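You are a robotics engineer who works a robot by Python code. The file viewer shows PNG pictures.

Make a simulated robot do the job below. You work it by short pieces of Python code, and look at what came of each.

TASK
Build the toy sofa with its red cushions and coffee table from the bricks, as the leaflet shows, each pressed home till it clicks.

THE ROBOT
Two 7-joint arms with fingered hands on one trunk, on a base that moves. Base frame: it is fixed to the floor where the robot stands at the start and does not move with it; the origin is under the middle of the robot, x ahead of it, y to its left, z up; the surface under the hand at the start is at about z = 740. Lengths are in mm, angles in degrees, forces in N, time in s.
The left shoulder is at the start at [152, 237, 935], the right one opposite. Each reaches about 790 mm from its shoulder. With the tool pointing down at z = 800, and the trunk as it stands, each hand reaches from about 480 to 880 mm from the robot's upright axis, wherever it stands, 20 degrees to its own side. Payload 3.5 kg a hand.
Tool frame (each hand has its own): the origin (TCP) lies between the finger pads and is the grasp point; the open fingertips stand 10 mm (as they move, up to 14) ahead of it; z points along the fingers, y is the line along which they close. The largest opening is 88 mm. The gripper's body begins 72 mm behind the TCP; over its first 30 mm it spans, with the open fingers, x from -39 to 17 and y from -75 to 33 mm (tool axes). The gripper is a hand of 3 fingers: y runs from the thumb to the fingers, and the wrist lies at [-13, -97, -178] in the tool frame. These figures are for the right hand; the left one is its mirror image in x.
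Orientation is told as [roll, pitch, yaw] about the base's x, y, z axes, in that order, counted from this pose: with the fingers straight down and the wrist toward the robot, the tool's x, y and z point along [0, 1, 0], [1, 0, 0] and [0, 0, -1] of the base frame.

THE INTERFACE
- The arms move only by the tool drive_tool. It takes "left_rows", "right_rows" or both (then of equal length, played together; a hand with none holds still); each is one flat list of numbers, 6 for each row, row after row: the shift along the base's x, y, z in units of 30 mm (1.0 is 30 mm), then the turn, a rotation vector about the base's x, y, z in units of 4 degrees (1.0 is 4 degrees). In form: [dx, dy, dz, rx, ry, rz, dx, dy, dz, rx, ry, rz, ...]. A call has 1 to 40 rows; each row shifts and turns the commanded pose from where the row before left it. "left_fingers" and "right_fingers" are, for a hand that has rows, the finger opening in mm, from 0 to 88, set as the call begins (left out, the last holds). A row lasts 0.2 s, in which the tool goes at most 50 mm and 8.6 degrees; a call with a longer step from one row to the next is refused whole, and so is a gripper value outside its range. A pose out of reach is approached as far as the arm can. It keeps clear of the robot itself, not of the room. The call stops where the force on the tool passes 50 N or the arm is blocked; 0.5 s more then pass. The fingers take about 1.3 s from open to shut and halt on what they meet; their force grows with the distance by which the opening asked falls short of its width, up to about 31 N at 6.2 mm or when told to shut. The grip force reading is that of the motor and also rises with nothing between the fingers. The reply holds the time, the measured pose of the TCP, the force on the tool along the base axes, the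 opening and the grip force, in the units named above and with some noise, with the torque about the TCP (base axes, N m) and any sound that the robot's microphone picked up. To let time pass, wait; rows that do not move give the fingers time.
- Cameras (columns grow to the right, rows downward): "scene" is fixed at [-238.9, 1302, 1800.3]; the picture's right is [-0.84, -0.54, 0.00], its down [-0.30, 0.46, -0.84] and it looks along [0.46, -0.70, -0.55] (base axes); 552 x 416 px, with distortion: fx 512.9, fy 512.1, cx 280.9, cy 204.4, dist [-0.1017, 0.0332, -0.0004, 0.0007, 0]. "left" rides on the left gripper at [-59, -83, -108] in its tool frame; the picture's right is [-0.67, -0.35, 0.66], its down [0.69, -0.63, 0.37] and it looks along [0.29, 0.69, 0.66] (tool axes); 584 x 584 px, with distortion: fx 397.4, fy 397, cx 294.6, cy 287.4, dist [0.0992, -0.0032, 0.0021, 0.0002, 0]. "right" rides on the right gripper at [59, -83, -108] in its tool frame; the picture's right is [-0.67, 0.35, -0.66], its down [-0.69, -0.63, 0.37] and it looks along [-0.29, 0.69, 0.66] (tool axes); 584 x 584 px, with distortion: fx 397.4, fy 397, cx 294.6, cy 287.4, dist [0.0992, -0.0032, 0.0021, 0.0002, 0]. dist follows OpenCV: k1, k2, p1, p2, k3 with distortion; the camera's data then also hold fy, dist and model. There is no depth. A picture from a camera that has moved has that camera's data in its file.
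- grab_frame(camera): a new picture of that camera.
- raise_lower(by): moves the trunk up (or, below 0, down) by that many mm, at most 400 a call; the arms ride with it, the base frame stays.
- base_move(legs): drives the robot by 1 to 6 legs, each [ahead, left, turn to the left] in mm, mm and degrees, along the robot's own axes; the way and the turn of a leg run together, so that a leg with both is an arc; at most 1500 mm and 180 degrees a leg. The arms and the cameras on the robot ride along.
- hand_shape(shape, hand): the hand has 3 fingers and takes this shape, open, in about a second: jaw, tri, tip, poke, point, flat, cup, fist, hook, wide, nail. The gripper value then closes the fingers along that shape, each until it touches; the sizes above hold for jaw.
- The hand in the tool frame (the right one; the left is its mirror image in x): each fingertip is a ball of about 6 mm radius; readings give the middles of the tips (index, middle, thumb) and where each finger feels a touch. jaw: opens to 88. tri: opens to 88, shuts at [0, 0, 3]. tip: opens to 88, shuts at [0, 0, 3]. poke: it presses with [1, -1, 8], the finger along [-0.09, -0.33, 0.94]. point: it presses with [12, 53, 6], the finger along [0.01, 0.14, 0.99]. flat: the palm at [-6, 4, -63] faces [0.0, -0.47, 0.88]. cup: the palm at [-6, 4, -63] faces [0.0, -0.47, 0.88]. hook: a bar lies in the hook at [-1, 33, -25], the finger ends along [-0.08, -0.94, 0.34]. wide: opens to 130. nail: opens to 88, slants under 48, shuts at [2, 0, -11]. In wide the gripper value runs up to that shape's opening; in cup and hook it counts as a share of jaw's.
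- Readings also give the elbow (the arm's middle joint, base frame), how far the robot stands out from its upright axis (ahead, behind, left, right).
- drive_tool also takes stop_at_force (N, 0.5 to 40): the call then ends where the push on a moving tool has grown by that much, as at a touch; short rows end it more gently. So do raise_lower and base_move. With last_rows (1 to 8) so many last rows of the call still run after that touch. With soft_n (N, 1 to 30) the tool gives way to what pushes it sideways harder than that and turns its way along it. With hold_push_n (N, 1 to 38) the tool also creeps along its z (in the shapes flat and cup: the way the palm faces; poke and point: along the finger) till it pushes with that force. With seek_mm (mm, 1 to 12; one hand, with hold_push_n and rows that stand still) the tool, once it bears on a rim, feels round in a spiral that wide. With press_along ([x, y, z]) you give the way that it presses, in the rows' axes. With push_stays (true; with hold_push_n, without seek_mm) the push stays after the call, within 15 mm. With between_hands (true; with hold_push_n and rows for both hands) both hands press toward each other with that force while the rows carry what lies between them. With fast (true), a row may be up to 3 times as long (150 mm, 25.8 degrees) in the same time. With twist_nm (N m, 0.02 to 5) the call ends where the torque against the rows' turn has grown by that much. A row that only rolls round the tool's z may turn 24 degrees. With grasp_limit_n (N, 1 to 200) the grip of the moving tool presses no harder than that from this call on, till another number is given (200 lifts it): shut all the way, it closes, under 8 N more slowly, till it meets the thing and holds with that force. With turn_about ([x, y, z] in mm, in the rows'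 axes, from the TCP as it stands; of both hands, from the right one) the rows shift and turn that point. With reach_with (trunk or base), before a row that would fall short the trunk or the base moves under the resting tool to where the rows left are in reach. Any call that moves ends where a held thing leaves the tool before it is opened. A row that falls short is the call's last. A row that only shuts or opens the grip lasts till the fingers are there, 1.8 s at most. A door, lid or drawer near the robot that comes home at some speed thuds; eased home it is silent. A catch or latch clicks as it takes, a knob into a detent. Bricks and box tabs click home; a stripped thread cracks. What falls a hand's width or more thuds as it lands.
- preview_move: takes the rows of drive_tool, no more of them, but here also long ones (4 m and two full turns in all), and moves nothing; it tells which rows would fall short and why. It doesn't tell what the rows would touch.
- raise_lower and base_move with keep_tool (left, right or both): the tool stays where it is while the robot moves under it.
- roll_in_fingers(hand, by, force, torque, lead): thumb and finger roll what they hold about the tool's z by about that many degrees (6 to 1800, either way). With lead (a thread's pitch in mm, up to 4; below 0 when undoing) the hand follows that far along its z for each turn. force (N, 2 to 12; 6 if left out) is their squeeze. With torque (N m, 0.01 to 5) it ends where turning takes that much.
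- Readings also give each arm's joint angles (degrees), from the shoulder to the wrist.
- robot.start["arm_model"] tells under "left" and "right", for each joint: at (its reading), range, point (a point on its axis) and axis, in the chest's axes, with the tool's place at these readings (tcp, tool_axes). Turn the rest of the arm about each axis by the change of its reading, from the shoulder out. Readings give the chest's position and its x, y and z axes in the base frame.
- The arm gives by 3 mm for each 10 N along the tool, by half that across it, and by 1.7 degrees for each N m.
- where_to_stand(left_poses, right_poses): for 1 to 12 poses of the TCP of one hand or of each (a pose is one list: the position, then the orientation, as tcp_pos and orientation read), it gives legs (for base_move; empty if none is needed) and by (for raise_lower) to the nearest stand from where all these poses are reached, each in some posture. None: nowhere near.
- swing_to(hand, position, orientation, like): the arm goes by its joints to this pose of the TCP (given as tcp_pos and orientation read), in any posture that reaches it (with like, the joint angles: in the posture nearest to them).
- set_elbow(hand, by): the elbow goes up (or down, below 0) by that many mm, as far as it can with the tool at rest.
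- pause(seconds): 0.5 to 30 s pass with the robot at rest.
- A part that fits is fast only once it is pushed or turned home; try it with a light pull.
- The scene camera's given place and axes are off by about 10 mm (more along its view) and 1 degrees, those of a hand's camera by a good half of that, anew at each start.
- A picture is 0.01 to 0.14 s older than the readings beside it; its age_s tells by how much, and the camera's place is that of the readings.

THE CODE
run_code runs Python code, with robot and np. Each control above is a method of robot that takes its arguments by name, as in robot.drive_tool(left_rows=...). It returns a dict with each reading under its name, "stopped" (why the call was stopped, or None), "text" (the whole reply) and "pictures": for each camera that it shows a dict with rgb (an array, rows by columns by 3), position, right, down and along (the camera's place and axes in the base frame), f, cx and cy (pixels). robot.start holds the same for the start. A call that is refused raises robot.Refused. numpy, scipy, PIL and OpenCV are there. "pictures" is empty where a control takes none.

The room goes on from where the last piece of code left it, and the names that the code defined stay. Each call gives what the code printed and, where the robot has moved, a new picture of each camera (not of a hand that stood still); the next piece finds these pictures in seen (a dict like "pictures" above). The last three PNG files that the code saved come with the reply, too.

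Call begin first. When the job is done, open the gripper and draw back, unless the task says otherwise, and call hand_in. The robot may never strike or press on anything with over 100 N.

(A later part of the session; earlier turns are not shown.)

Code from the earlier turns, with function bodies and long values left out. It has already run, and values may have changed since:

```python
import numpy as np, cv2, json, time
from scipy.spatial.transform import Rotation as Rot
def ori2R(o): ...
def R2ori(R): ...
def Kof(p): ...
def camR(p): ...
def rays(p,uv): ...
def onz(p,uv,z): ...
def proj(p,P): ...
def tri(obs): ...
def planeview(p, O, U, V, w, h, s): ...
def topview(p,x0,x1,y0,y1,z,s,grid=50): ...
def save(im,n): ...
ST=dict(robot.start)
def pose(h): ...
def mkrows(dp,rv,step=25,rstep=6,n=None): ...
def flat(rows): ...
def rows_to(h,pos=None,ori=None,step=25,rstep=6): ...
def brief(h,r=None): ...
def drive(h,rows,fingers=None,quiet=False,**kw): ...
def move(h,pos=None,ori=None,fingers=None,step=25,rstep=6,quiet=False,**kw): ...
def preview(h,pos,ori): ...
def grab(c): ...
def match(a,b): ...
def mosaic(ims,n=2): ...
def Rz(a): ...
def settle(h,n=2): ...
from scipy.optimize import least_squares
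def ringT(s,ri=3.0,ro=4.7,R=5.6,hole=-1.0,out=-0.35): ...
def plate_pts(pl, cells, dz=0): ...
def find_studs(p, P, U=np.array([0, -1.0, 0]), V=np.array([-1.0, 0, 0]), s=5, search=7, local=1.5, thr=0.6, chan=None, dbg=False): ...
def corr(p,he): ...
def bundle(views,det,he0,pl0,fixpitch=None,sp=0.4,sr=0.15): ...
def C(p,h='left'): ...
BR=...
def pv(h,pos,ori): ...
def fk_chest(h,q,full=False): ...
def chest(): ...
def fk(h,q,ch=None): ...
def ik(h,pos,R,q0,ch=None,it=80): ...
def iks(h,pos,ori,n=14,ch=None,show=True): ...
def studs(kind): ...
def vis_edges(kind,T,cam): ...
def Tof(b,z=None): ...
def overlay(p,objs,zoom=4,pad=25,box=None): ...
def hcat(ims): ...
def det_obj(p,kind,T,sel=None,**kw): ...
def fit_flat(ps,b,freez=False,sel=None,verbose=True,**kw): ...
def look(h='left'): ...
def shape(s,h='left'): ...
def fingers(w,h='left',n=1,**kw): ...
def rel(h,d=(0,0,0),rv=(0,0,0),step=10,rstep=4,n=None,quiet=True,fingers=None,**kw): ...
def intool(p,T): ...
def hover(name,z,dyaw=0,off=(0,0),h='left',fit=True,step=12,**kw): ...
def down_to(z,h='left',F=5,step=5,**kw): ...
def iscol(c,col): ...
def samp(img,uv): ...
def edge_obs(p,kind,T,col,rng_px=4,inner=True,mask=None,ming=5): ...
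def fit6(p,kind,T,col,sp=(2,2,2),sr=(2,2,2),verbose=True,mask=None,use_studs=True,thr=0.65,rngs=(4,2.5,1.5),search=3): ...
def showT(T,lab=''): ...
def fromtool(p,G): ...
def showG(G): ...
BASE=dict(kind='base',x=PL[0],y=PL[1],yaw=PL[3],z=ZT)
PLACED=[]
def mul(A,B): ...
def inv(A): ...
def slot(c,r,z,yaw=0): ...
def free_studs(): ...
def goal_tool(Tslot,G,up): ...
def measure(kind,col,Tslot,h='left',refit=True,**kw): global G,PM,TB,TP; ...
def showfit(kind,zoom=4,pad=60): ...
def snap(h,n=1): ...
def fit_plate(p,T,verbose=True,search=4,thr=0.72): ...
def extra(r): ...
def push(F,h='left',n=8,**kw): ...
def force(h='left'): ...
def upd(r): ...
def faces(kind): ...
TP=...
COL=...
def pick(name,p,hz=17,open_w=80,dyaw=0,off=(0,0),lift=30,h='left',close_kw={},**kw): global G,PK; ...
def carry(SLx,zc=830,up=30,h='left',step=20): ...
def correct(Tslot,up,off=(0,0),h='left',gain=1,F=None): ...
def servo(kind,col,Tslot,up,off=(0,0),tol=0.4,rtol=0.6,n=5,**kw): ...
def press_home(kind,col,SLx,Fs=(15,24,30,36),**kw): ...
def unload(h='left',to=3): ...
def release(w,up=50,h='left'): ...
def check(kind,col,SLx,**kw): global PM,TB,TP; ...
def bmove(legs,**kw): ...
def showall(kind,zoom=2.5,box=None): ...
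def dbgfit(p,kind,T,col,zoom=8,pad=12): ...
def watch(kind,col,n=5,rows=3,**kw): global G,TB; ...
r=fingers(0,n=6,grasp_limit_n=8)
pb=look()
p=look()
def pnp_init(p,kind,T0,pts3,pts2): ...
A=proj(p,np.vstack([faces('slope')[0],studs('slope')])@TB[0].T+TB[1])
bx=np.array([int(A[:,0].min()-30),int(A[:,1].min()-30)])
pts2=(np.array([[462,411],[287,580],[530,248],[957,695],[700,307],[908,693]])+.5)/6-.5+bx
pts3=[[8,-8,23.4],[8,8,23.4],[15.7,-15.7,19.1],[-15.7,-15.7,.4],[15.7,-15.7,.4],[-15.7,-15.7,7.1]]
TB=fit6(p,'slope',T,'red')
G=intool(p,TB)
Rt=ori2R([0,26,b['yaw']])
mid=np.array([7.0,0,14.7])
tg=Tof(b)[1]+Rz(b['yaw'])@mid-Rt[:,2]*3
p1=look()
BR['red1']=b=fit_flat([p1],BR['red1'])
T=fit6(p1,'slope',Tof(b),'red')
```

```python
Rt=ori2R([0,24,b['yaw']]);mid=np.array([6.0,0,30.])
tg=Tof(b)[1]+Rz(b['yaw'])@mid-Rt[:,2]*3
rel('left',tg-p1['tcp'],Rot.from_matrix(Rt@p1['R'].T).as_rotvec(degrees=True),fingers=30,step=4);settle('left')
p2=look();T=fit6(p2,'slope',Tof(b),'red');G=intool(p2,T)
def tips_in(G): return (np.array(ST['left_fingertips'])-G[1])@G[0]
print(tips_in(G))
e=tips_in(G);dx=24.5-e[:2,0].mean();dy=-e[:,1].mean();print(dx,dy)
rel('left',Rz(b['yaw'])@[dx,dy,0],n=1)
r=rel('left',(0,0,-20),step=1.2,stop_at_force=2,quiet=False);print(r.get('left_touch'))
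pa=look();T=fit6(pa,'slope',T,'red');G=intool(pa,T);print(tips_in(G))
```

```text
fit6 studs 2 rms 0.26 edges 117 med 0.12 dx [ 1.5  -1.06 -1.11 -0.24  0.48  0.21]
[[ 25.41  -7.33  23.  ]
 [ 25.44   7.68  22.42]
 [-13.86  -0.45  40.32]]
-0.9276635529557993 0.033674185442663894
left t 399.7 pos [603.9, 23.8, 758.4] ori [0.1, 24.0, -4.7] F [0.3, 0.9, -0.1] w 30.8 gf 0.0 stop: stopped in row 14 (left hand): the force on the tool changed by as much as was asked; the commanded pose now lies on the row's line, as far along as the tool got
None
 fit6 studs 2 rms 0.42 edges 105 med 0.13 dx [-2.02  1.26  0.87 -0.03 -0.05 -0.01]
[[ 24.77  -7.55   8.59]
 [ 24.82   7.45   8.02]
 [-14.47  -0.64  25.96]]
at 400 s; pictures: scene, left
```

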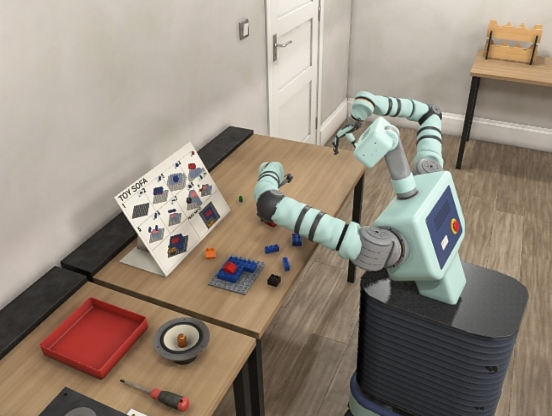

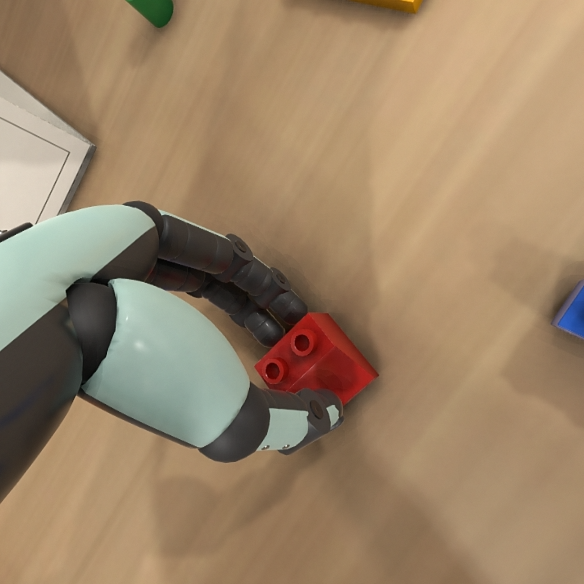

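```python
rel('left',(0,0,0),Rz(b['yaw'])@[0,-3,0],n=2,fingers=25)
settle('left',3)
r=rel('left',(0,0,-6),step=0.8,stop_at_force=1.5,quiet=False)
pa=look();T=fit6(pa,'slope',T,'red');G=intool(pa,T);print(tips_in(G))
r=fingers(0,n=6,grasp_limit_n=7);print(r['left_grip_width'],r['left_gripper_force'],r.get('left_touch'),r['left_force'])
pb=look();TB=fit6(pb,'slope',T,'red',search=5);G=intool(pb,TB);showT(TB);print(tips_in(G))
for i in range(4):
    rel('left',(0,0,2.5),step=1.3);settle('left',2)
    p=look();TB=fit6(p,'slope',fromtool(p,G),'red',search=5,sr=(3,4,3));G=intool(p,TB);showT(TB);showG(G)
print(tips_in(G))
save(dbgfit(look(),'slope',TB,'red',zoom=6,pad=30),'a.png')
```

```text
left t 402.7 pos [604.0, 24.5, 755.5] ori [-0.4, 20.8, -4.9] F [0.4, 0.3, 1.6] w 24.1 gf 0.0 stop: stopped in row 4 (left hand): the force on the tool changed by as much as was asked; the commanded pose now lies on the row's line, as far along as the tool got
 fit6 studs 2 rms 0.23 edges 101 med 0.13 dx [ 0.74 -1.63 -0.02 -0.03 -0.44  0.34]
[[ 22.28  -8.77   8.15]
 [ 22.72   6.52   7.58]
 [-12.7   -0.39  21.21]]
16.1 7.0 [[-8.9, 11.1, 4.1], [8.7, 10.9, 5.3], [-0.6, -10.7, 5.1]] [0.3, 0.7, 0.5]
 fit6 studs 1 rms 1.13 edges 108 med 0.14 dx [ 0.04  0.5   1.13 -0.   -1.97 -0.32]
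 pos [597.03  23.5  740.19] rpy [-0.3  -1.98 -4.69]
[[19.72 -8.31  8.35]
 [20.07  7.89  7.45]
 [-7.65  0.03 19.27]]
 fit6 studs 1 rms 0.45 edges 109 med 0.13 dx [ 0.1   0.32 -1.15  1.23  0.96  0.25]
 pos [594.92  24.88 739.89] rpy [ 1.06 -1.05 -4.35]
 in hand: pos [ 0.6  -0.19 19.36] axes z [ -1.31 -21.41 -53.13] x [  0.52  53.14 -21.42]
 fit6 studs 1 rms 0.38 edges 115 med 0.11 dx [-0.06 -0.02  0.06  0.09  0.13  0.03]
 pos [596.46  24.32 743.61] rpy [ 1.03 -0.91 -4.2 ]
 in hand: pos [ 0.59 -0.3  19.34] axes z [ -1.4  -21.29 -53.18] x [  0.56  53.19 -21.31]
 fit6 studs 1 rms 0.75 edges 116 med 0.12 dx [-0.23  0.31  0.82 -2.11 -0.65 -0.49]
 pos [596.59  25.3  746.65] rpy [-1.07 -1.57 -4.72]
 in hand: pos [ 0.45 -0.7  18.61] axes z [  0.71 -21.9  -52.94] x [  0.06  52.95 -21.9 ]
 fit6 studs 1 rms 0.85 edges 117 med 0.13 dx [-0.06 -0.05  0.14 -0.1  -0.21 -0.1 ]
 pos [595.67  23.96 749.86] rpy [-1.1  -1.79 -4.87]
 in hand: pos [ 0.38 -0.77 18.49] axes z [  0.81 -22.1  -52.86] x [ -0.04  52.87 -22.1 ]
[[19.83 -7.79  9.04]
 [20.28  7.53  7.77]
 [-6.43 -0.57 20.23]]
[0.86] [[ 0.62 -1.03]]
at 409 s; pictures: scene, left, a.png
```

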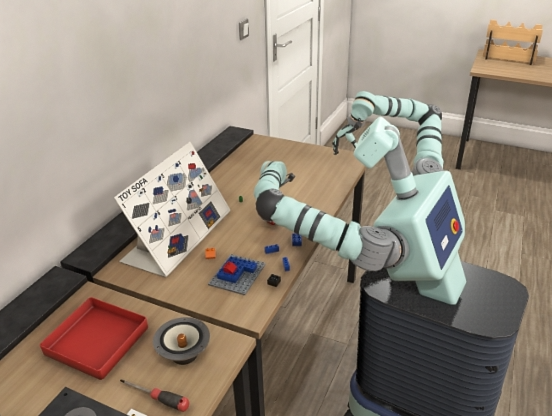

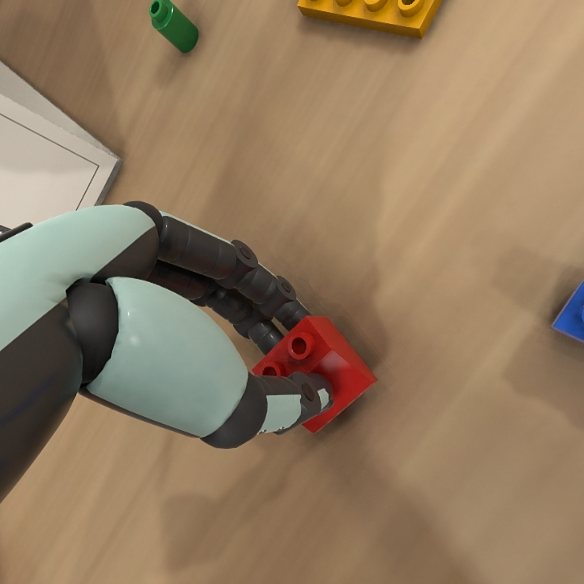

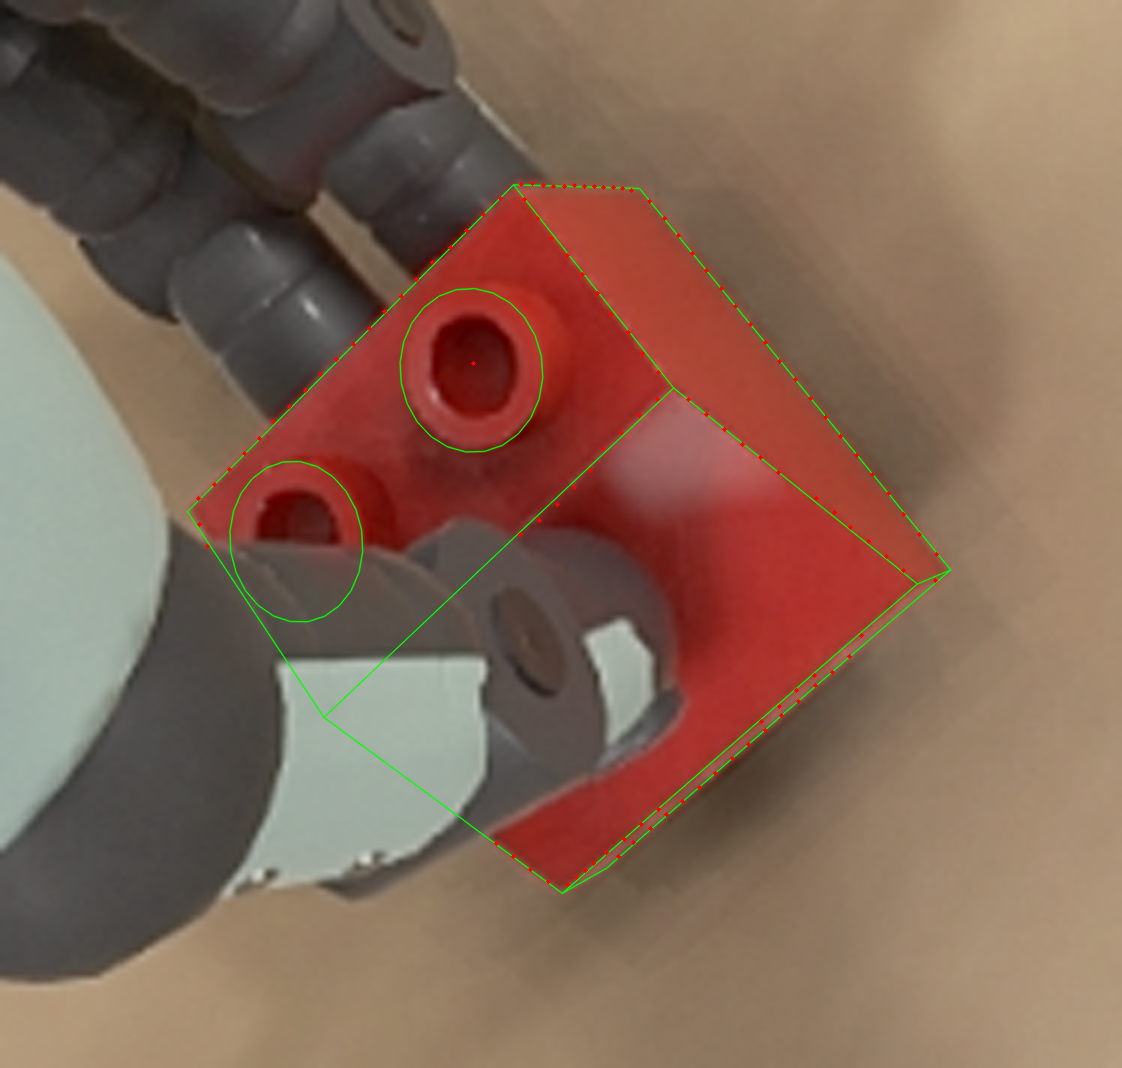

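```python
watch('slope','red',3,rows=8)
SL=slot(5.5,2.5,19.2,0)
Tt=goal_tool(SL,G,32);print(Tt[1],R2ori(Tt[0]))
p0=pose('left')[0]
move('left',[p0[0],p0[1],Tt[1][2]+3],None,step=6,quiet=True)
watch('slope','red',1)
move('left',Tt[1]+[0,-2,3],Tt[0],step=12,rstep=3);settle('left')
E=measure('slope','red',SL)
save(showall('slope'),'a.png')
```

```text
[ 0.38 -0.77 18.49] tilt [  0.78 -22.07] yaw -0.04 17.7 7.1 [[-7.1, 10.3, 3.9], [8.3, 9.7, 4.7], [1.2, -11.8, 4.2]]
[ 0.41 -0.75 18.55] tilt [  0.78 -21.97] yaw -0.04 17.7 6.7 [[-7.5, 9.8, 4.2], [8.5, 10.5, 5.0], [0.3, -10.9, 3.5]]
[ 0.37 -0.78 18.48] tilt [  0.82 -22.1 ] yaw -0.05 17.7 7.5 [[-7.3, 10.3, 4.5], [8.5, 10.5, 5.0], [0.0, -10.3, 3.8]]
[566.36 308.42 813.64] [ 0.89 22.68 10.34]
[ 0.68 -0.27 19.32] tilt [  0.87 -21.93] yaw -0.09 17.7 7.0 [[-6.9, 9.9, 3.6], [8.9, 10.2, 4.3], [0.5, -9.4, 4.3]]
left t 423.1 pos [565.0, 307.7, 819.1] ori [0.9, 22.9, 10.4] F [0.2, -0.3, 0.0] w 17.9 gf 7.1 stop: None
 plate n 50 (out 0) rms 0.12 pos [540.74 319.32 739.54] rpy [ 0.2  -0.13  9.99]
 fit6 studs 1 rms 0.49 edges 112 med 0.09 dx [-0.39 -0.57  0.09 -0.02  0.94  0.83]
 ERR in slot frame [-2.59 -1.58 34.02] rot [-0.12  1.45  0.8 ] | tcp [565.19 305.15 816.71] G [ 0.11 -0.84 19.45]
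at 424 s; pictures: scene, left, a.png
```

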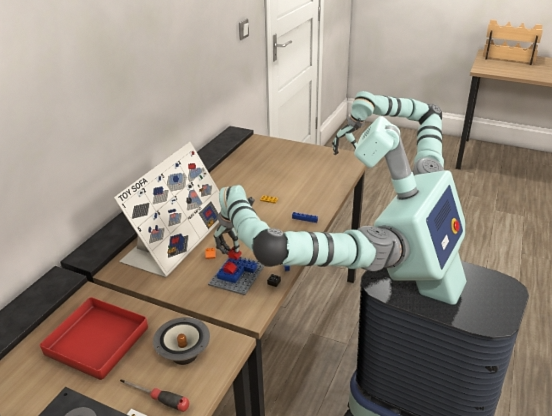

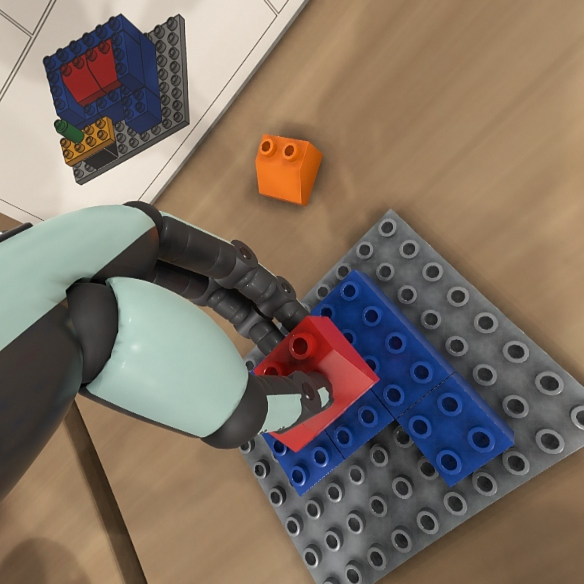

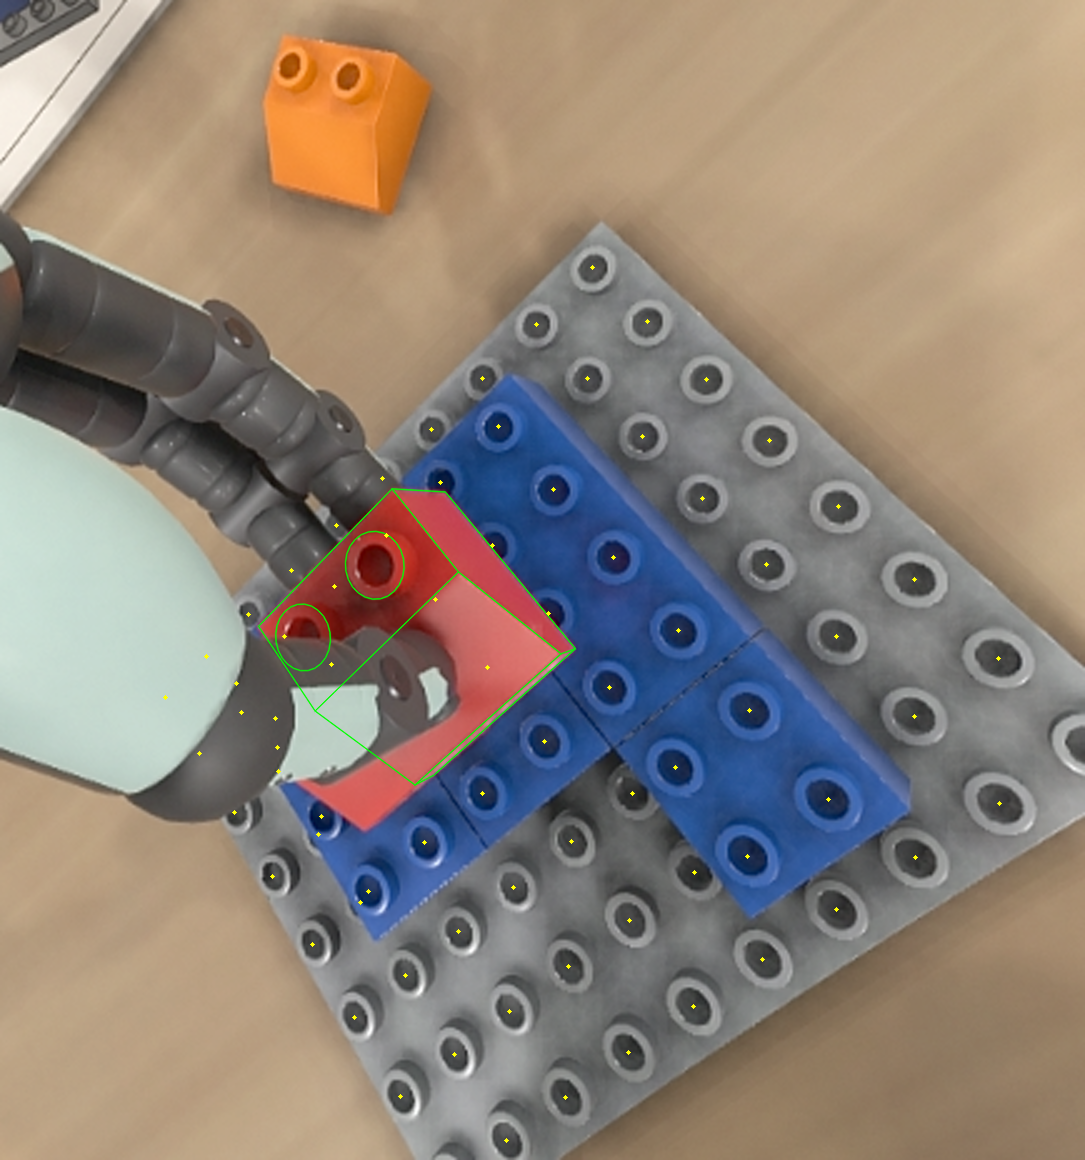

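```python
E=servo('slope','red',SL,26,(0,-2.5),tol=0.8,rtol=1.2,n=2)
E=servo('slope','red',SL,9,(0,-2),tol=0.8,n=1)
E=servo('slope','red',SL,6.5,(0,-0.2),rtol=1.0)
print(tips_in(G))
r=rel('left',(0,0,-6),step=0.8,stop_at_force=2,quiet=False)
E=measure('slope','red',SL);print(ST.get('left_touch'))
save(dbgfit(PM,'slope',TB,'red',zoom=6,pad=40),'a.png')
```

```text
plate n 47 (out 0) rms 0.13 pos [539.85 320.2  739.93] rpy [ 0.08 -0.18  9.97]
 fit6 studs 1 rms 0.48 edges 116 med 0.10 dx [ 0.03  0.05 -0.18 -0.08 -0.13 -0.21]
 ERR in slot frame [ 0.96 -2.18 26.09] rot [ 0.12 -0.19 -0.17] | tcp [567.33 305.88 809.62] G [ 0.14 -0.72 19.59]
 plate n 46 (out 0) rms 0.13 pos [539.92 320.25 739.97] rpy [ 0.07 -0.17  9.97]
 fit6 studs 1 rms 0.45 edges 114 med 0.08 dx [-0.   -0.01  0.03  0.08 -0.    0.02]
 ERR in slot frame [ 0.73 -1.77 26.47] rot [ 0.22 -0.2  -0.14] | tcp [567.11 306.29 810.02] G [ 0.15 -0.74 19.57]
 plate n 44 (out 0) rms 0.16 pos [539.41 320.84 739.07] rpy [ 0.02 -0.1   9.9 ]
 fit6 studs 1 rms 0.45 edges 107 med 0.09 dx [-0.25  0.27  0.1   0.18 -0.28 -0.4 ]
 ERR in slot frame [-1.18 -1.61  9.09] rot [-0.19 -0.18 -0.2 ] | tcp [565.09 306.73 791.59] G [ 0.46 -0.95 19.55]
 plate n 42 (out 0) rms 0.15 pos [539.33 318.45 739.62] rpy [ 0.13 -0.11  9.99]
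 fit6 studs 1 rms 0.38 edges 108 med 0.09 dx [ 0.01  0.03 -0.12  0.05 -0.01 -0.01]
 ERR in slot frame [0.03 0.05 6.85] rot [-0.14 -0.16 -0.22] | tcp [565.94 306.1  790.  ] G [ 0.5  -0.89 19.66]
[[20.25 -7.97 10.34]
 [19.92  8.03 10.13]
 [-4.76  0.07 21.08]]
left t 430.8 pos [567.3, 309.7, 786.8] ori [0.7, 21.7, 9.9] F [-0.4, -0.2, -0.1] w 18.1 gf 7.5 stop: stopped in row 8 (left hand): the force on the tool changed by as much as was asked; the commanded pose now lies on the row's line, as far along as the tool got
 plate n 42 (out 0) rms 0.17 pos [540.41 320.23 739.13] rpy [-0.02 -0.16 10.1 ]
 fit6 studs 1 rms 0.41 edges 115 med 0.10 dx [-0.18  0.05 -0.37 -0.33  1.11  0.02]
 ERR in slot frame [0.01 0.   3.02] rot [-0.44  0.94 -0.26] | tcp [567.37 308.07 786.11] G [ 0.48 -1.12 20.15]
[[-7.4, 10.1, 3.5], [6.1, 10.6, 5.7], [0.9, -10.6, 3.6]]
[0.81] [[ 0.59 -0.06]]
at 431 s; pictures: scene, left, a.png
```

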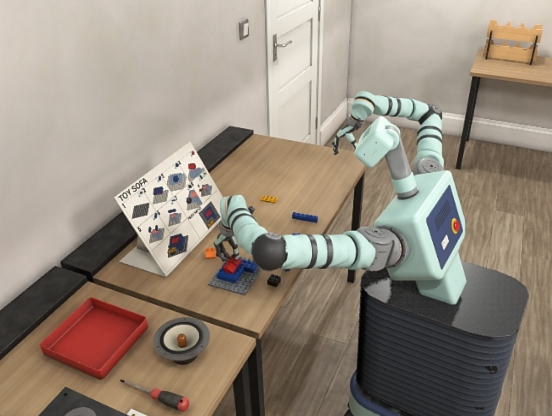

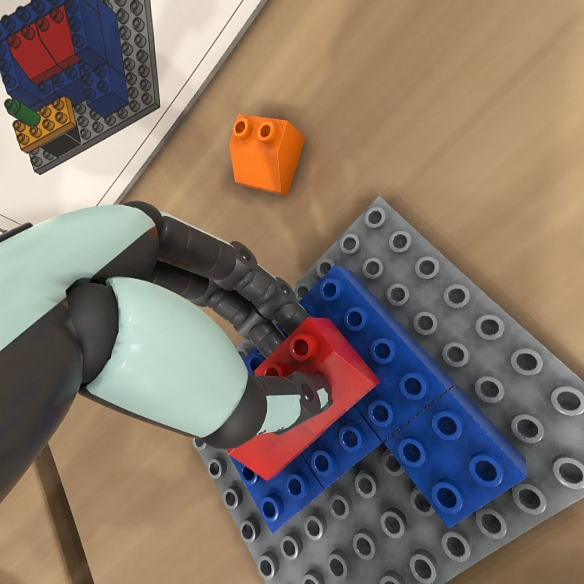

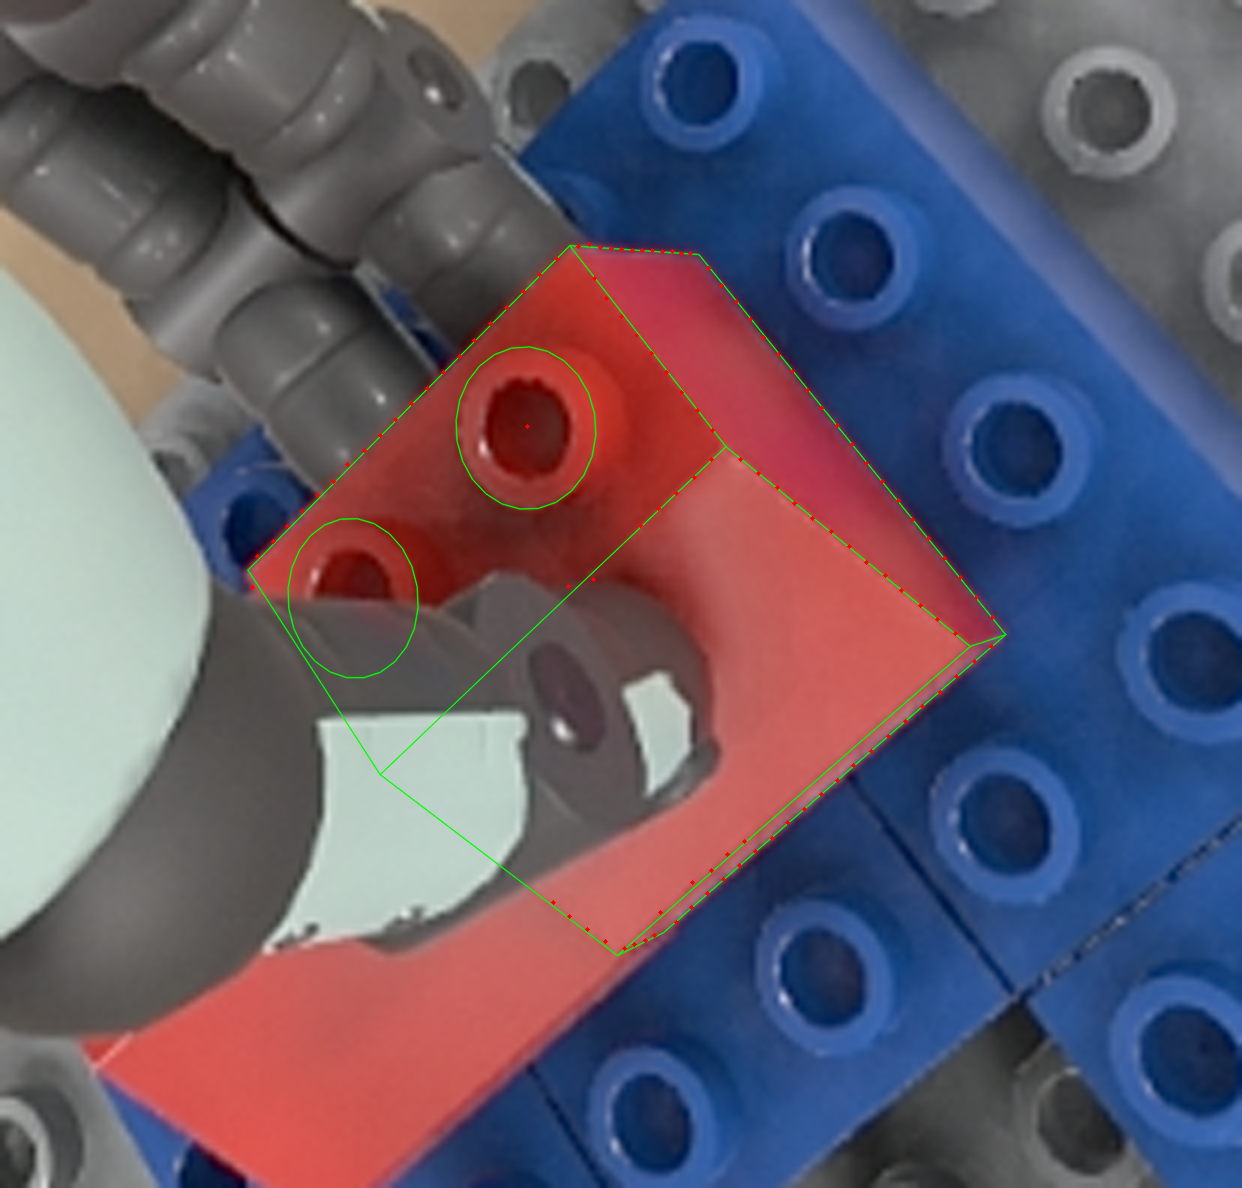

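```python
ok=False
for F in (8,14,20):
    r=push(F,press_along=[0,0,-1]);E=measure('slope','red',SL)
    if 'click' in str(r.get('heard','')): ok=True;break
    if np.abs(E[1][:2]).max()>1.2: break
save(dbgfit(PM,'slope',TB,'red',zoom=6,pad=40),'a.png')
```

```text
left t 432.6 pos [569.0, 308.5, 785.9] ori [0.7, 21.6, 9.9] F [1.0, 0.4, 7.8] w 15.1 gf 5.5 stop: None
    [] [[-6.9, 8.9, 4.9], [6.7, 8.4, 5.5], [1.2, -10.8, 5.5]] [0.03, 0.05, 0.01]
 plate n 39 (out 0) rms 0.16 pos [538.96 320.44 739.14] rpy [ 0.12 -0.06 10.08]
 fit6 studs 1 rms 0.47 edges 120 med 0.10 dx [-0.5   0.47  0.22 -0.02  0.53 -0.07]
 ERR in slot frame [0.08 0.09 2.23] rot [-0.48  1.34 -0.32] | tcp [566.7  307.93 785.04] G [ 0.95 -1.76 20.17]
left t 434.4 pos [569.1, 308.3, 782.7] ori [0.6, 21.4, 9.9] F [2.4, 0.5, 13.0] w 17.8 gf 5.2 stop: None
    [] [[-6.3, 11.5, 6.4], [7.1, 9.3, 4.3], [1.5, -11.6, 4.9]] [0.03, 0.02, 0.04]
 plate n 40 (out 1) rms 0.18 pos [540.76 320.16 739.46] rpy [ 0.1  -0.11 10.03]
 fit6 studs 1 rms 0.52 edges 112 med 0.09 dx [-0.56 -0.39  1.89  3.63 -0.97 -0.12]
 ERR in slot frame [-0.05 -0.01  1.57] rot [ 3.12  0.21 -0.45] | tcp [568.68 307.21 782.83] G [ 1.32 -2.77 18.5 ]
left t 436.2 pos [569.7, 307.7, 781.6] ori [0.6, 21.2, 9.9] F [3.4, 0.7, 18.9] w 18.0 gf 5.0 stop: None
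    [] [[-5.6, 12.4, 5.6], [8.0, 10.6, 6.0], [0.7, -12.5, 4.2]] [0.0, -0.03, 0.03]
 plate n 39 (out 1) rms 0.16 pos [540.83 320.11 740.49] rpy [ 0.15 -0.13 10.05]
 fit6 studs 1 rms 0.49 edges 108 med 0.08 dx [-0.62  0.24  0.5  -0.07 -0.16  0.03]
 ERR in slot frame [-0.04  0.02  1.29] rot [ 3.02 -0.14 -0.4 ] | tcp [569.29 307.07 783.1 ] G [ 1.52 -3.5  18.25]
[0.83] [[ 0.6  -0.33]]
at 436 s; pictures: scene, left, a.png
```

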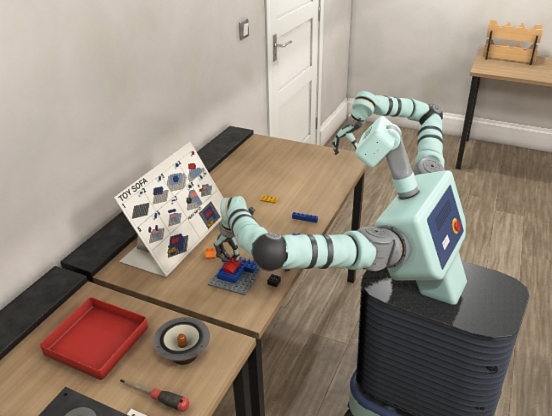

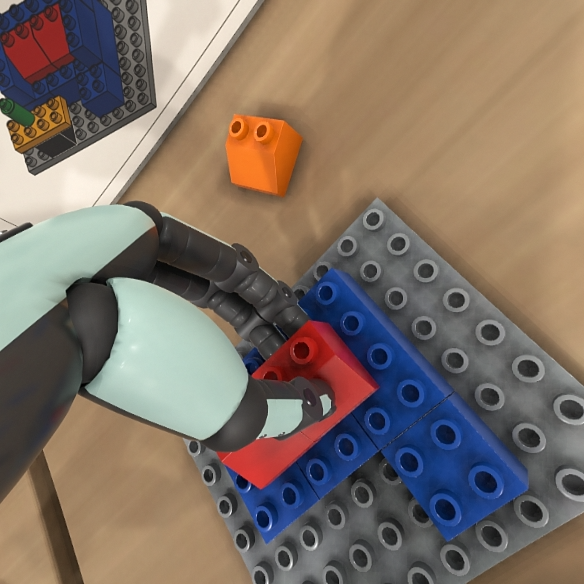

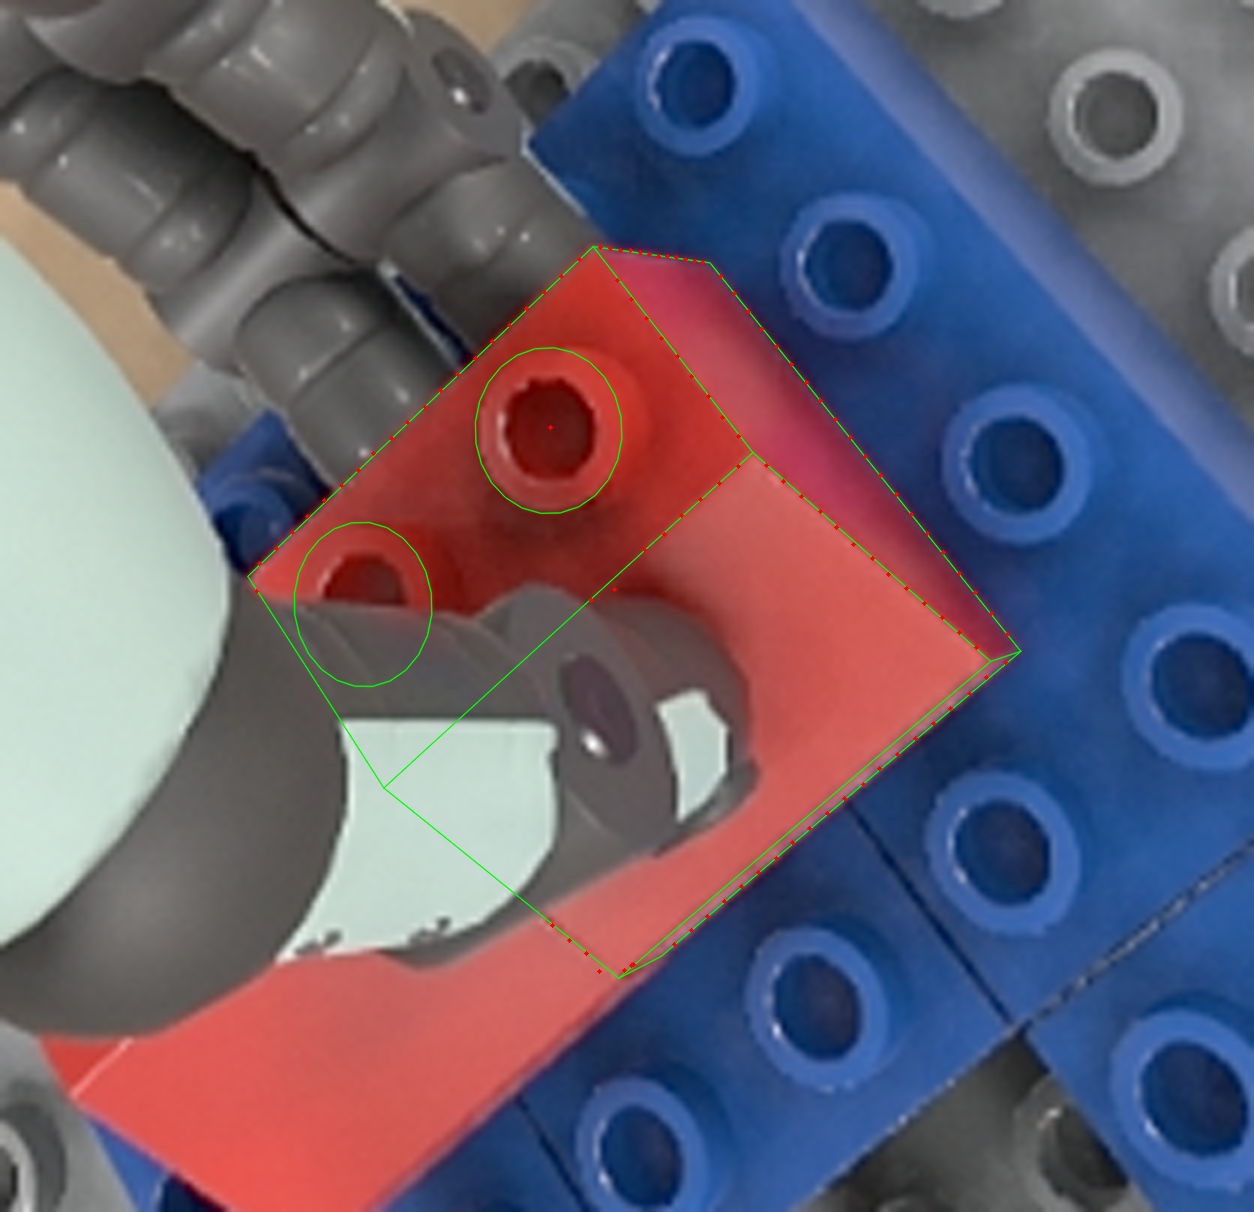

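```python
unload(to=1)
rel('left',(0,0,1.5),fingers=27,n=3);settle('left',2);brief('left')
rel('left',(1,0,12),step=3);rel('left',(0,0,40),step=8);settle('left')
E=check('slope','red',SL)
move('left',pose('left')[0]+[0,0,10],[0,0,BASE['yaw']],step=8,rstep=4,quiet=True)
r=shape('poke');print(r['left_fingertips'],r['left_grip_width']);settle('left')
E=check('slope','red',SL)
```

```text
unloaded [ 0.95 -0.19  1.25]
left t 444.3 pos [566.8, 307.9, 786.0] ori [1.0, 21.6, 10.0] F [-0.3, 0.6, 5.2] w 25.7 gf 0.1 stop: None
 plate n 55 (out 0) rms 0.12 pos [543.25 320.17 740.6 ] rpy [ 0.07 -0.17 10.44]
 fit6 studs 2 rms 0.35 edges 139 med 0.09 dx [ 0.05 -0.43  0.71  2.35 -0.01 -0.21]
 SEAT [0.05 0.04 0.72] [ 2.35 -0.01 -0.21]
[[-1.7, 3.4, 3.8], [7.1, -1.8, -36.8], [-10.0, 1.7, -31.6]] 0.0
 plate n 36 (out 0) rms 0.15 pos [543.05 320.51 739.33] rpy [ 0.02 -0.18 10.34]
 fit6 studs 2 rms 0.20 edges 160 med 0.13 dx [ 0.05 -0.47  0.8   2.62 -0.28 -0.39]
 SEAT [0.1  0.05 0.82] [ 2.62 -0.28 -0.39]
at 452 s; pictures: scene, left
```

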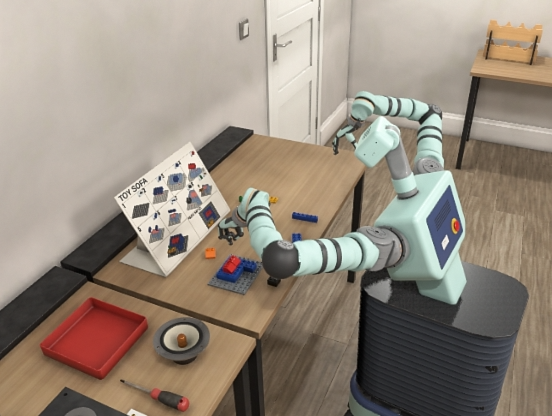

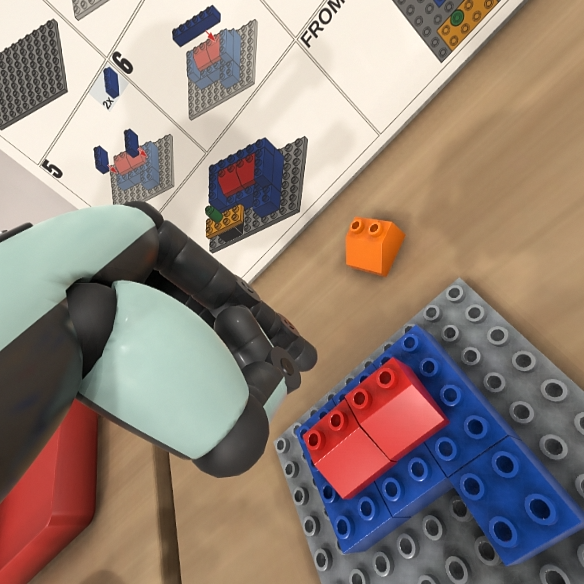

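```python
def poke_at(Pp,Fs=(10,16,22),h='left',chk=None):
    # Pp: contact point in the plate frame
    global TP,PM
    tip=np.array(ST[h+'_fingertips'][0])
    for up in (25,12):
        PM=look();TP=fit_plate(PM,Tof(BASE))
        W=TP[0]@(np.array(Pp)+[0,0,6+up])+TP[1];cur=PM['tcp']+PM['R']@tip
        rel(h,W-cur,step=6,stop_at_force=4 if up<20 else 8);settle(h)
    PM=look();TP=fit_plate(PM,Tof(BASE));cur=PM['tcp']+PM['R']@tip;e=TP[0].T@(cur-TP[1])-Pp;print(' tip rel. to target',e)
    rel(h,TP[0]@[-e[0],-e[1],0],n=1)
    r=rel(h,(0,0,-18),step=1.5,stop_at_force=3,quiet=False)
    heard=False
    for F in Fs:
        r=push(F,press_along=[0,0,-1])
        if chk: check(*chk)
        if 'click' in str(r.get('heard','')): heard=True;break
    return heard
ok=poke_at(SL[1]+[2,1,19.2],chk=('slope','red',SL))
unload();rel('left',(0,0,45),step=8);settle('left')
if ok: PLACED.append(('slope',SL))
E=check('slope','red',SL);check('slope','red',PLACED[4][1])
```

```text
plate n 36 (out 0) rms 0.15 pos [543.05 320.51 739.33] rpy [ 0.02 -0.18 10.34]
 plate n 34 (out 2) rms 0.17 pos [542.72 319.76 739.93] rpy [ 0.01 -0.05 10.47]
 plate n 34 (out 2) rms 0.16 pos [542.42 320.18 739.24] rpy [-0.02  0.02 10.45]
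 tip rel. to target [-0.22 -0.49 18.66]
left t 457.9 pos [562.8, 310.6, 798.0] ori [-0.2, 0.1, 10.4] F [-0.4, 0.6, 0.1] w 0.0 gf 0.0 stop: stopped in row 8 (left hand): the force on the tool changed by as much as was asked; the commanded pose now lies on the row's line, as far along as the tool got
left t 460.0 pos [563.0, 311.4, 794.3] ori [-0.2, -0.1, 10.4] F [-3.4, 0.1, 9.6] w 0.0 gf 0.0 stop: None
    [] [[-3.8, 0.8, 8.4], None, None] [-0.01, 0.02, -0.03]
 plate n 34 (out 0) rms 0.16 pos [541.8  320.25 739.75] rpy [-0.05 -0.04 10.37]
 fit6 studs 0 rms 0.00 edges 127 med 0.08 dx [ 0.18 -0.32  0.43  2.09  0.03 -0.24]
 SEAT [0.18 0.1  0.44] [ 2.09  0.03 -0.24]
*** HEARD click at 461.8
left t 461.8 pos [563.3, 310.1, 794.1] ori [-0.3, -0.3, 10.3] F [-1.2, 1.4, 15.6] w 0.0 gf 0.0 stop: None heard=click
    ['heard: click'] [[-3.1, 2.0, 6.7], None, None] [-0.01, -0.05, -0.01]
 plate n 34 (out 0) rms 0.17 pos [543.15 320.71 739.47] rpy [ 0.01 -0.04 10.34]
 fit6 studs 0 rms 0.00 edges 128 med 0.08 dx [ 0.17  0.1  -0.21 -0.53  0.25 -0.09]
 SEAT [ 0.12 -0.   -0.21] [-0.53  0.25 -0.09]
  unloaded [0.21 0.13 3.02]
 plate n 41 (out 0) rms 0.15 pos [544.77 322.02 739.22] rpy [-0.04 -0.09 10.95]
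 fit6 studs 2 rms 0.29 edges 158 med 0.10 dx [ 0.2   0.03 -0.22 -0.31  0.24 -0.13]
 SEAT [ 0.15 -0.03 -0.22] [-0.31  0.24 -0.13]
 plate n 41 (out 0) rms 0.15 pos [544.77 322.02 739.22] rpy [-0.04 -0.09 10.95]
 fit6 studs 2 rms 0.39 edges 138 med 0.08 dx [-0.02 -0.19  0.35 -0.57  0.52 -0.49]
 SEAT [-0.13 -0.31  0.35] [-0.57  0.52 -0.49]
at 467 s; pictures: scene, left
```

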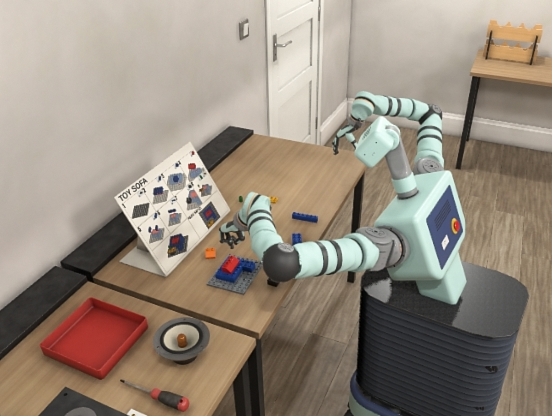

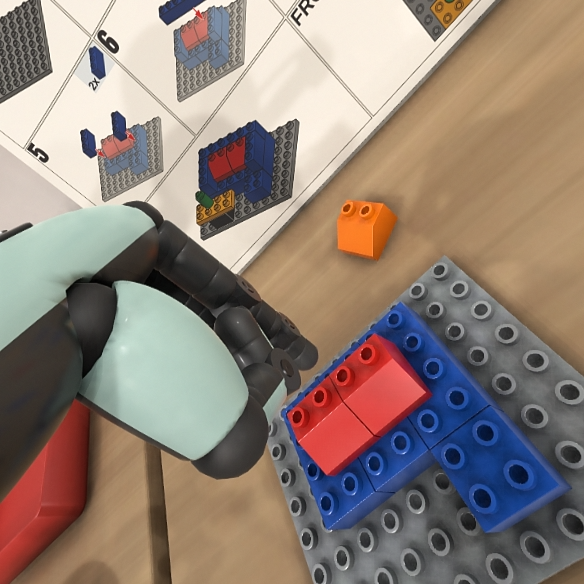

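```python
move('left',[550,270,860],None,step=15,quiet=True)
shape('tip');fingers(68,grasp_limit_n=15)
b=BR['a3']
pv('left',[b['x'],b['y'],757],[0,0,b['yaw']]);pv('left',[BR['b3']['x'],BR['b3']['y'],757],[0,0,BR['b3']['yaw']])
bmove([[-60,0,0]])
pv('left',[b['x'],b['y'],757],[0,0,b['yaw']]);pv('left',[BR['b3']['x'],BR['b3']['y'],757],[0,0,BR['b3']['yaw']])
p=hover('a3',850,step=15)
p1=hover('a3',795)
b=BR['a3'];save(hcat([overlay(q,[(b['kind'],Tof(b))],zoom=4) for q in (p,p1)]),'a.png')
```

```text
left [511, 162, 757] [0, 0, 49] every row is in reach
left [428.5, 205, 757] [0, 0, -48] every row is in reach
None [-86.7, 7.9, -0.3] [490.4, 272.1, 858.9] [-0.1, 0.3, 10.4] []
left [511, 162, 757] [0, 0, 49] every row is in reach
left [428.5, 205, 757] [0, 0, -48] every row is in reach
1x3 x 511.92 y 162.30 yaw 49.37 z 739.30 n [3] rms 0.06
  tcp [510.25 159.24 852.4 ] [0.1, -0.2, 49.1] brick-tcp [1.66 3.06] q [139.0, 58.0, -101.4, 107.3, 122.2, -116.6, 162.1]
1x3 x 512.32 y 162.32 yaw 49.45 z 739.30 n [3] rms 0.23
  tcp [513.6  161.88 793.06] [0.1, -0.2, 49.1] brick-tcp [-1.29  0.44] q [132.3, 56.2, -102.8, 108.6, 113.7, -111.8, 164.3]
at 476 s; pictures: scene, right, left, a.png
```

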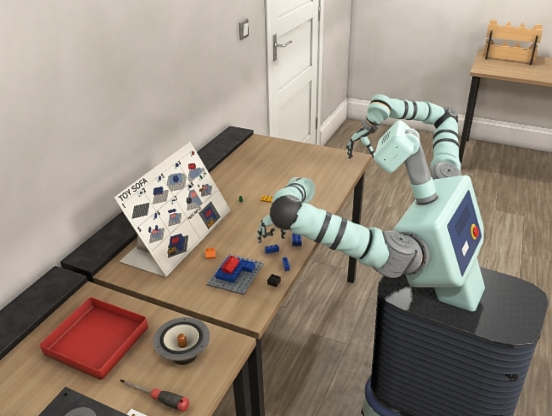

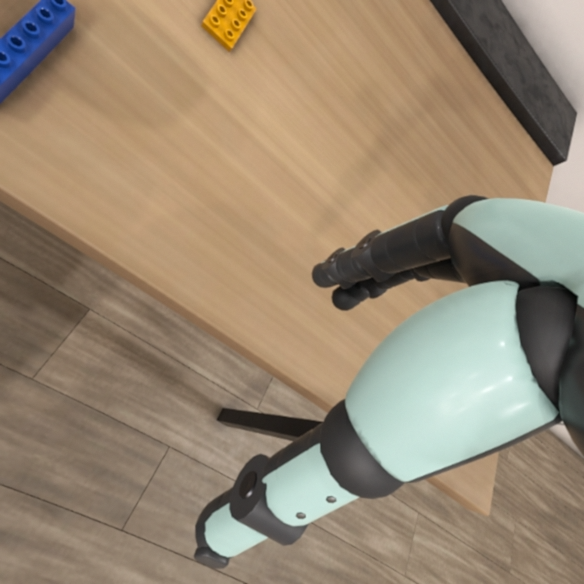

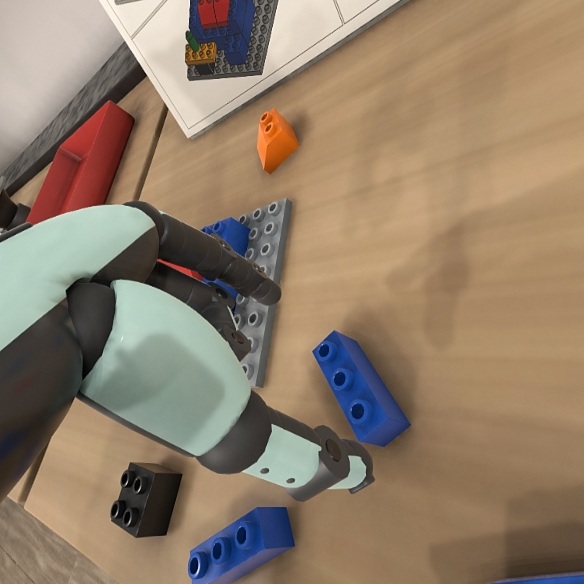

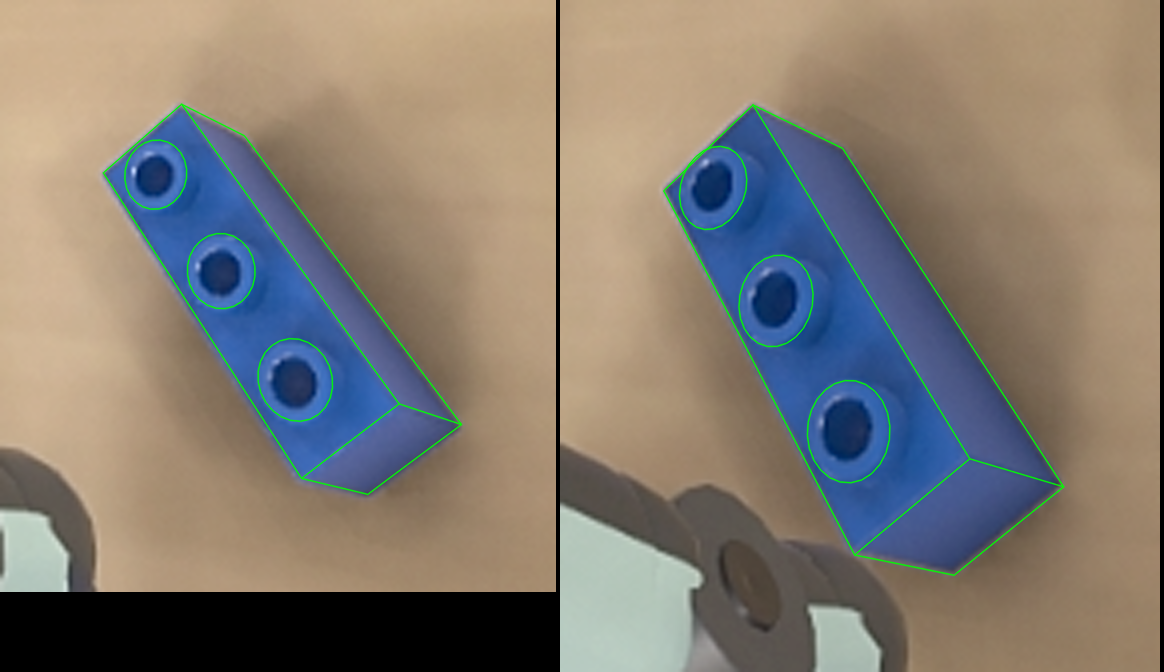

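```python
def refine(name,p,**kw):
    b=BR[name];T=fit6(p,b['kind'],Tof(b),COL[name],sr=(0.3,0.3,2),**kw);showT(T)
    b.update(x=T[1][0],y=T[1][1],z=T[1][2],yaw=Rot.from_matrix(T[0]).as_euler('xyz',degrees=True)[2]);return T
refine('a3',p1)
if pick('a3',p1,hz=18,open_w=64,close_kw=dict(grasp_limit_n=14)):
    watch('1x3','blue',3)
    SL=slot(2,3,19.2,0);carry(SL,zc=850,up=34)
    E=measure('1x3','blue',SL)
    save(showall('1x3'),'a.png')
```

```text
fit6 studs 3 rms 0.24 edges 149 med 0.08 dx [ 0.52  0.26 -0.66 -0.19 -0.14 -0.13]
 pos [512.51 162.88 738.64] rpy [-0.19 -0.14 49.33]
left t 479.1 pos [513.0, 162.1, 756.8] ori [0.4, 0.4, 49.5] F [0.4, -1.0, 0.0] w 61.1 gf 0.0 stop: None
  w 40.3 gf 14.2 touch [[-0.3, 23.3, 3.2], None, [-0.4, -24.8, 1.5]] F [-0.1, 0.6, -0.3]
 fit6 studs 2 rms 0.20 edges 125 med 0.07 dx [-1.5  -0.34 -0.61 -0.3   0.25  0.63]
 in hand: pos [ 0.42 -0.69 18.06] axes z [  0.57  -0.09 -57.3 ] x [ 0.48 57.3  -0.09]
 fit6 studs 2 rms 0.52 edges 122 med 0.04 dx [0.   0.01 0.04 0.1  0.47 0.02]
 in hand: pos [ 0.46 -0.78 18.02] axes z [  0.48   0.38 -57.3 ] x [ 0.5  57.3   0.38]
left t 483.0 pos [513.0, 162.0, 786.2] ori [0.4, 0.4, 49.5] F [0.1, -0.2, 0.3] w 39.9 gf 14.0 stop: None
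[ 1.01 -1.09 18.05] tilt [-0.07  0.29] yaw -0.66 40.0 13.8 [[0.2, 22.3, 3.1], None, [1.5, -24.8, 2.7]]
[ 1.03 -1.07 18.07] tilt [-0.09  0.24] yaw -0.69 40.0 14.0 [[-0.2, 22.1, 3.1], None, [0.9, -24.7, 2.5]]
[ 1.07 -0.97 18.17] tilt [-0.05 -0.01] yaw -0.77 40.0 13.7 [[0.9, 21.8, 2.5], None, [1.0, -25.1, 1.1]]
left t 491.0 pos [547.8, 362.5, 818.0] ori [-0.1, 0.1, 11.6] F [0.7, 0.4, 0.8] w 39.2 gf 13.5 stop: None
[112.3, 94.9, -86.2, 108.1, 91.6, -71.3, 78.7]
 plate n 36 (out 1) rms 0.15 pos [546.2  322.65 740.12] rpy [ 0.18 -0.21 10.91]
 fit6 studs 2 rms 0.67 edges 121 med 0.10 dx [-0.01 -0.8   0.18 -0.78  0.6   1.51]
 ERR in slot frame [-0.7  -1.23 33.11] rot [-0.83  0.88  1.43] | tcp [547.   361.98 816.97] G [ 0.11 -1.11 17.99]
at 492 s; pictures: scene, left, a.png
```

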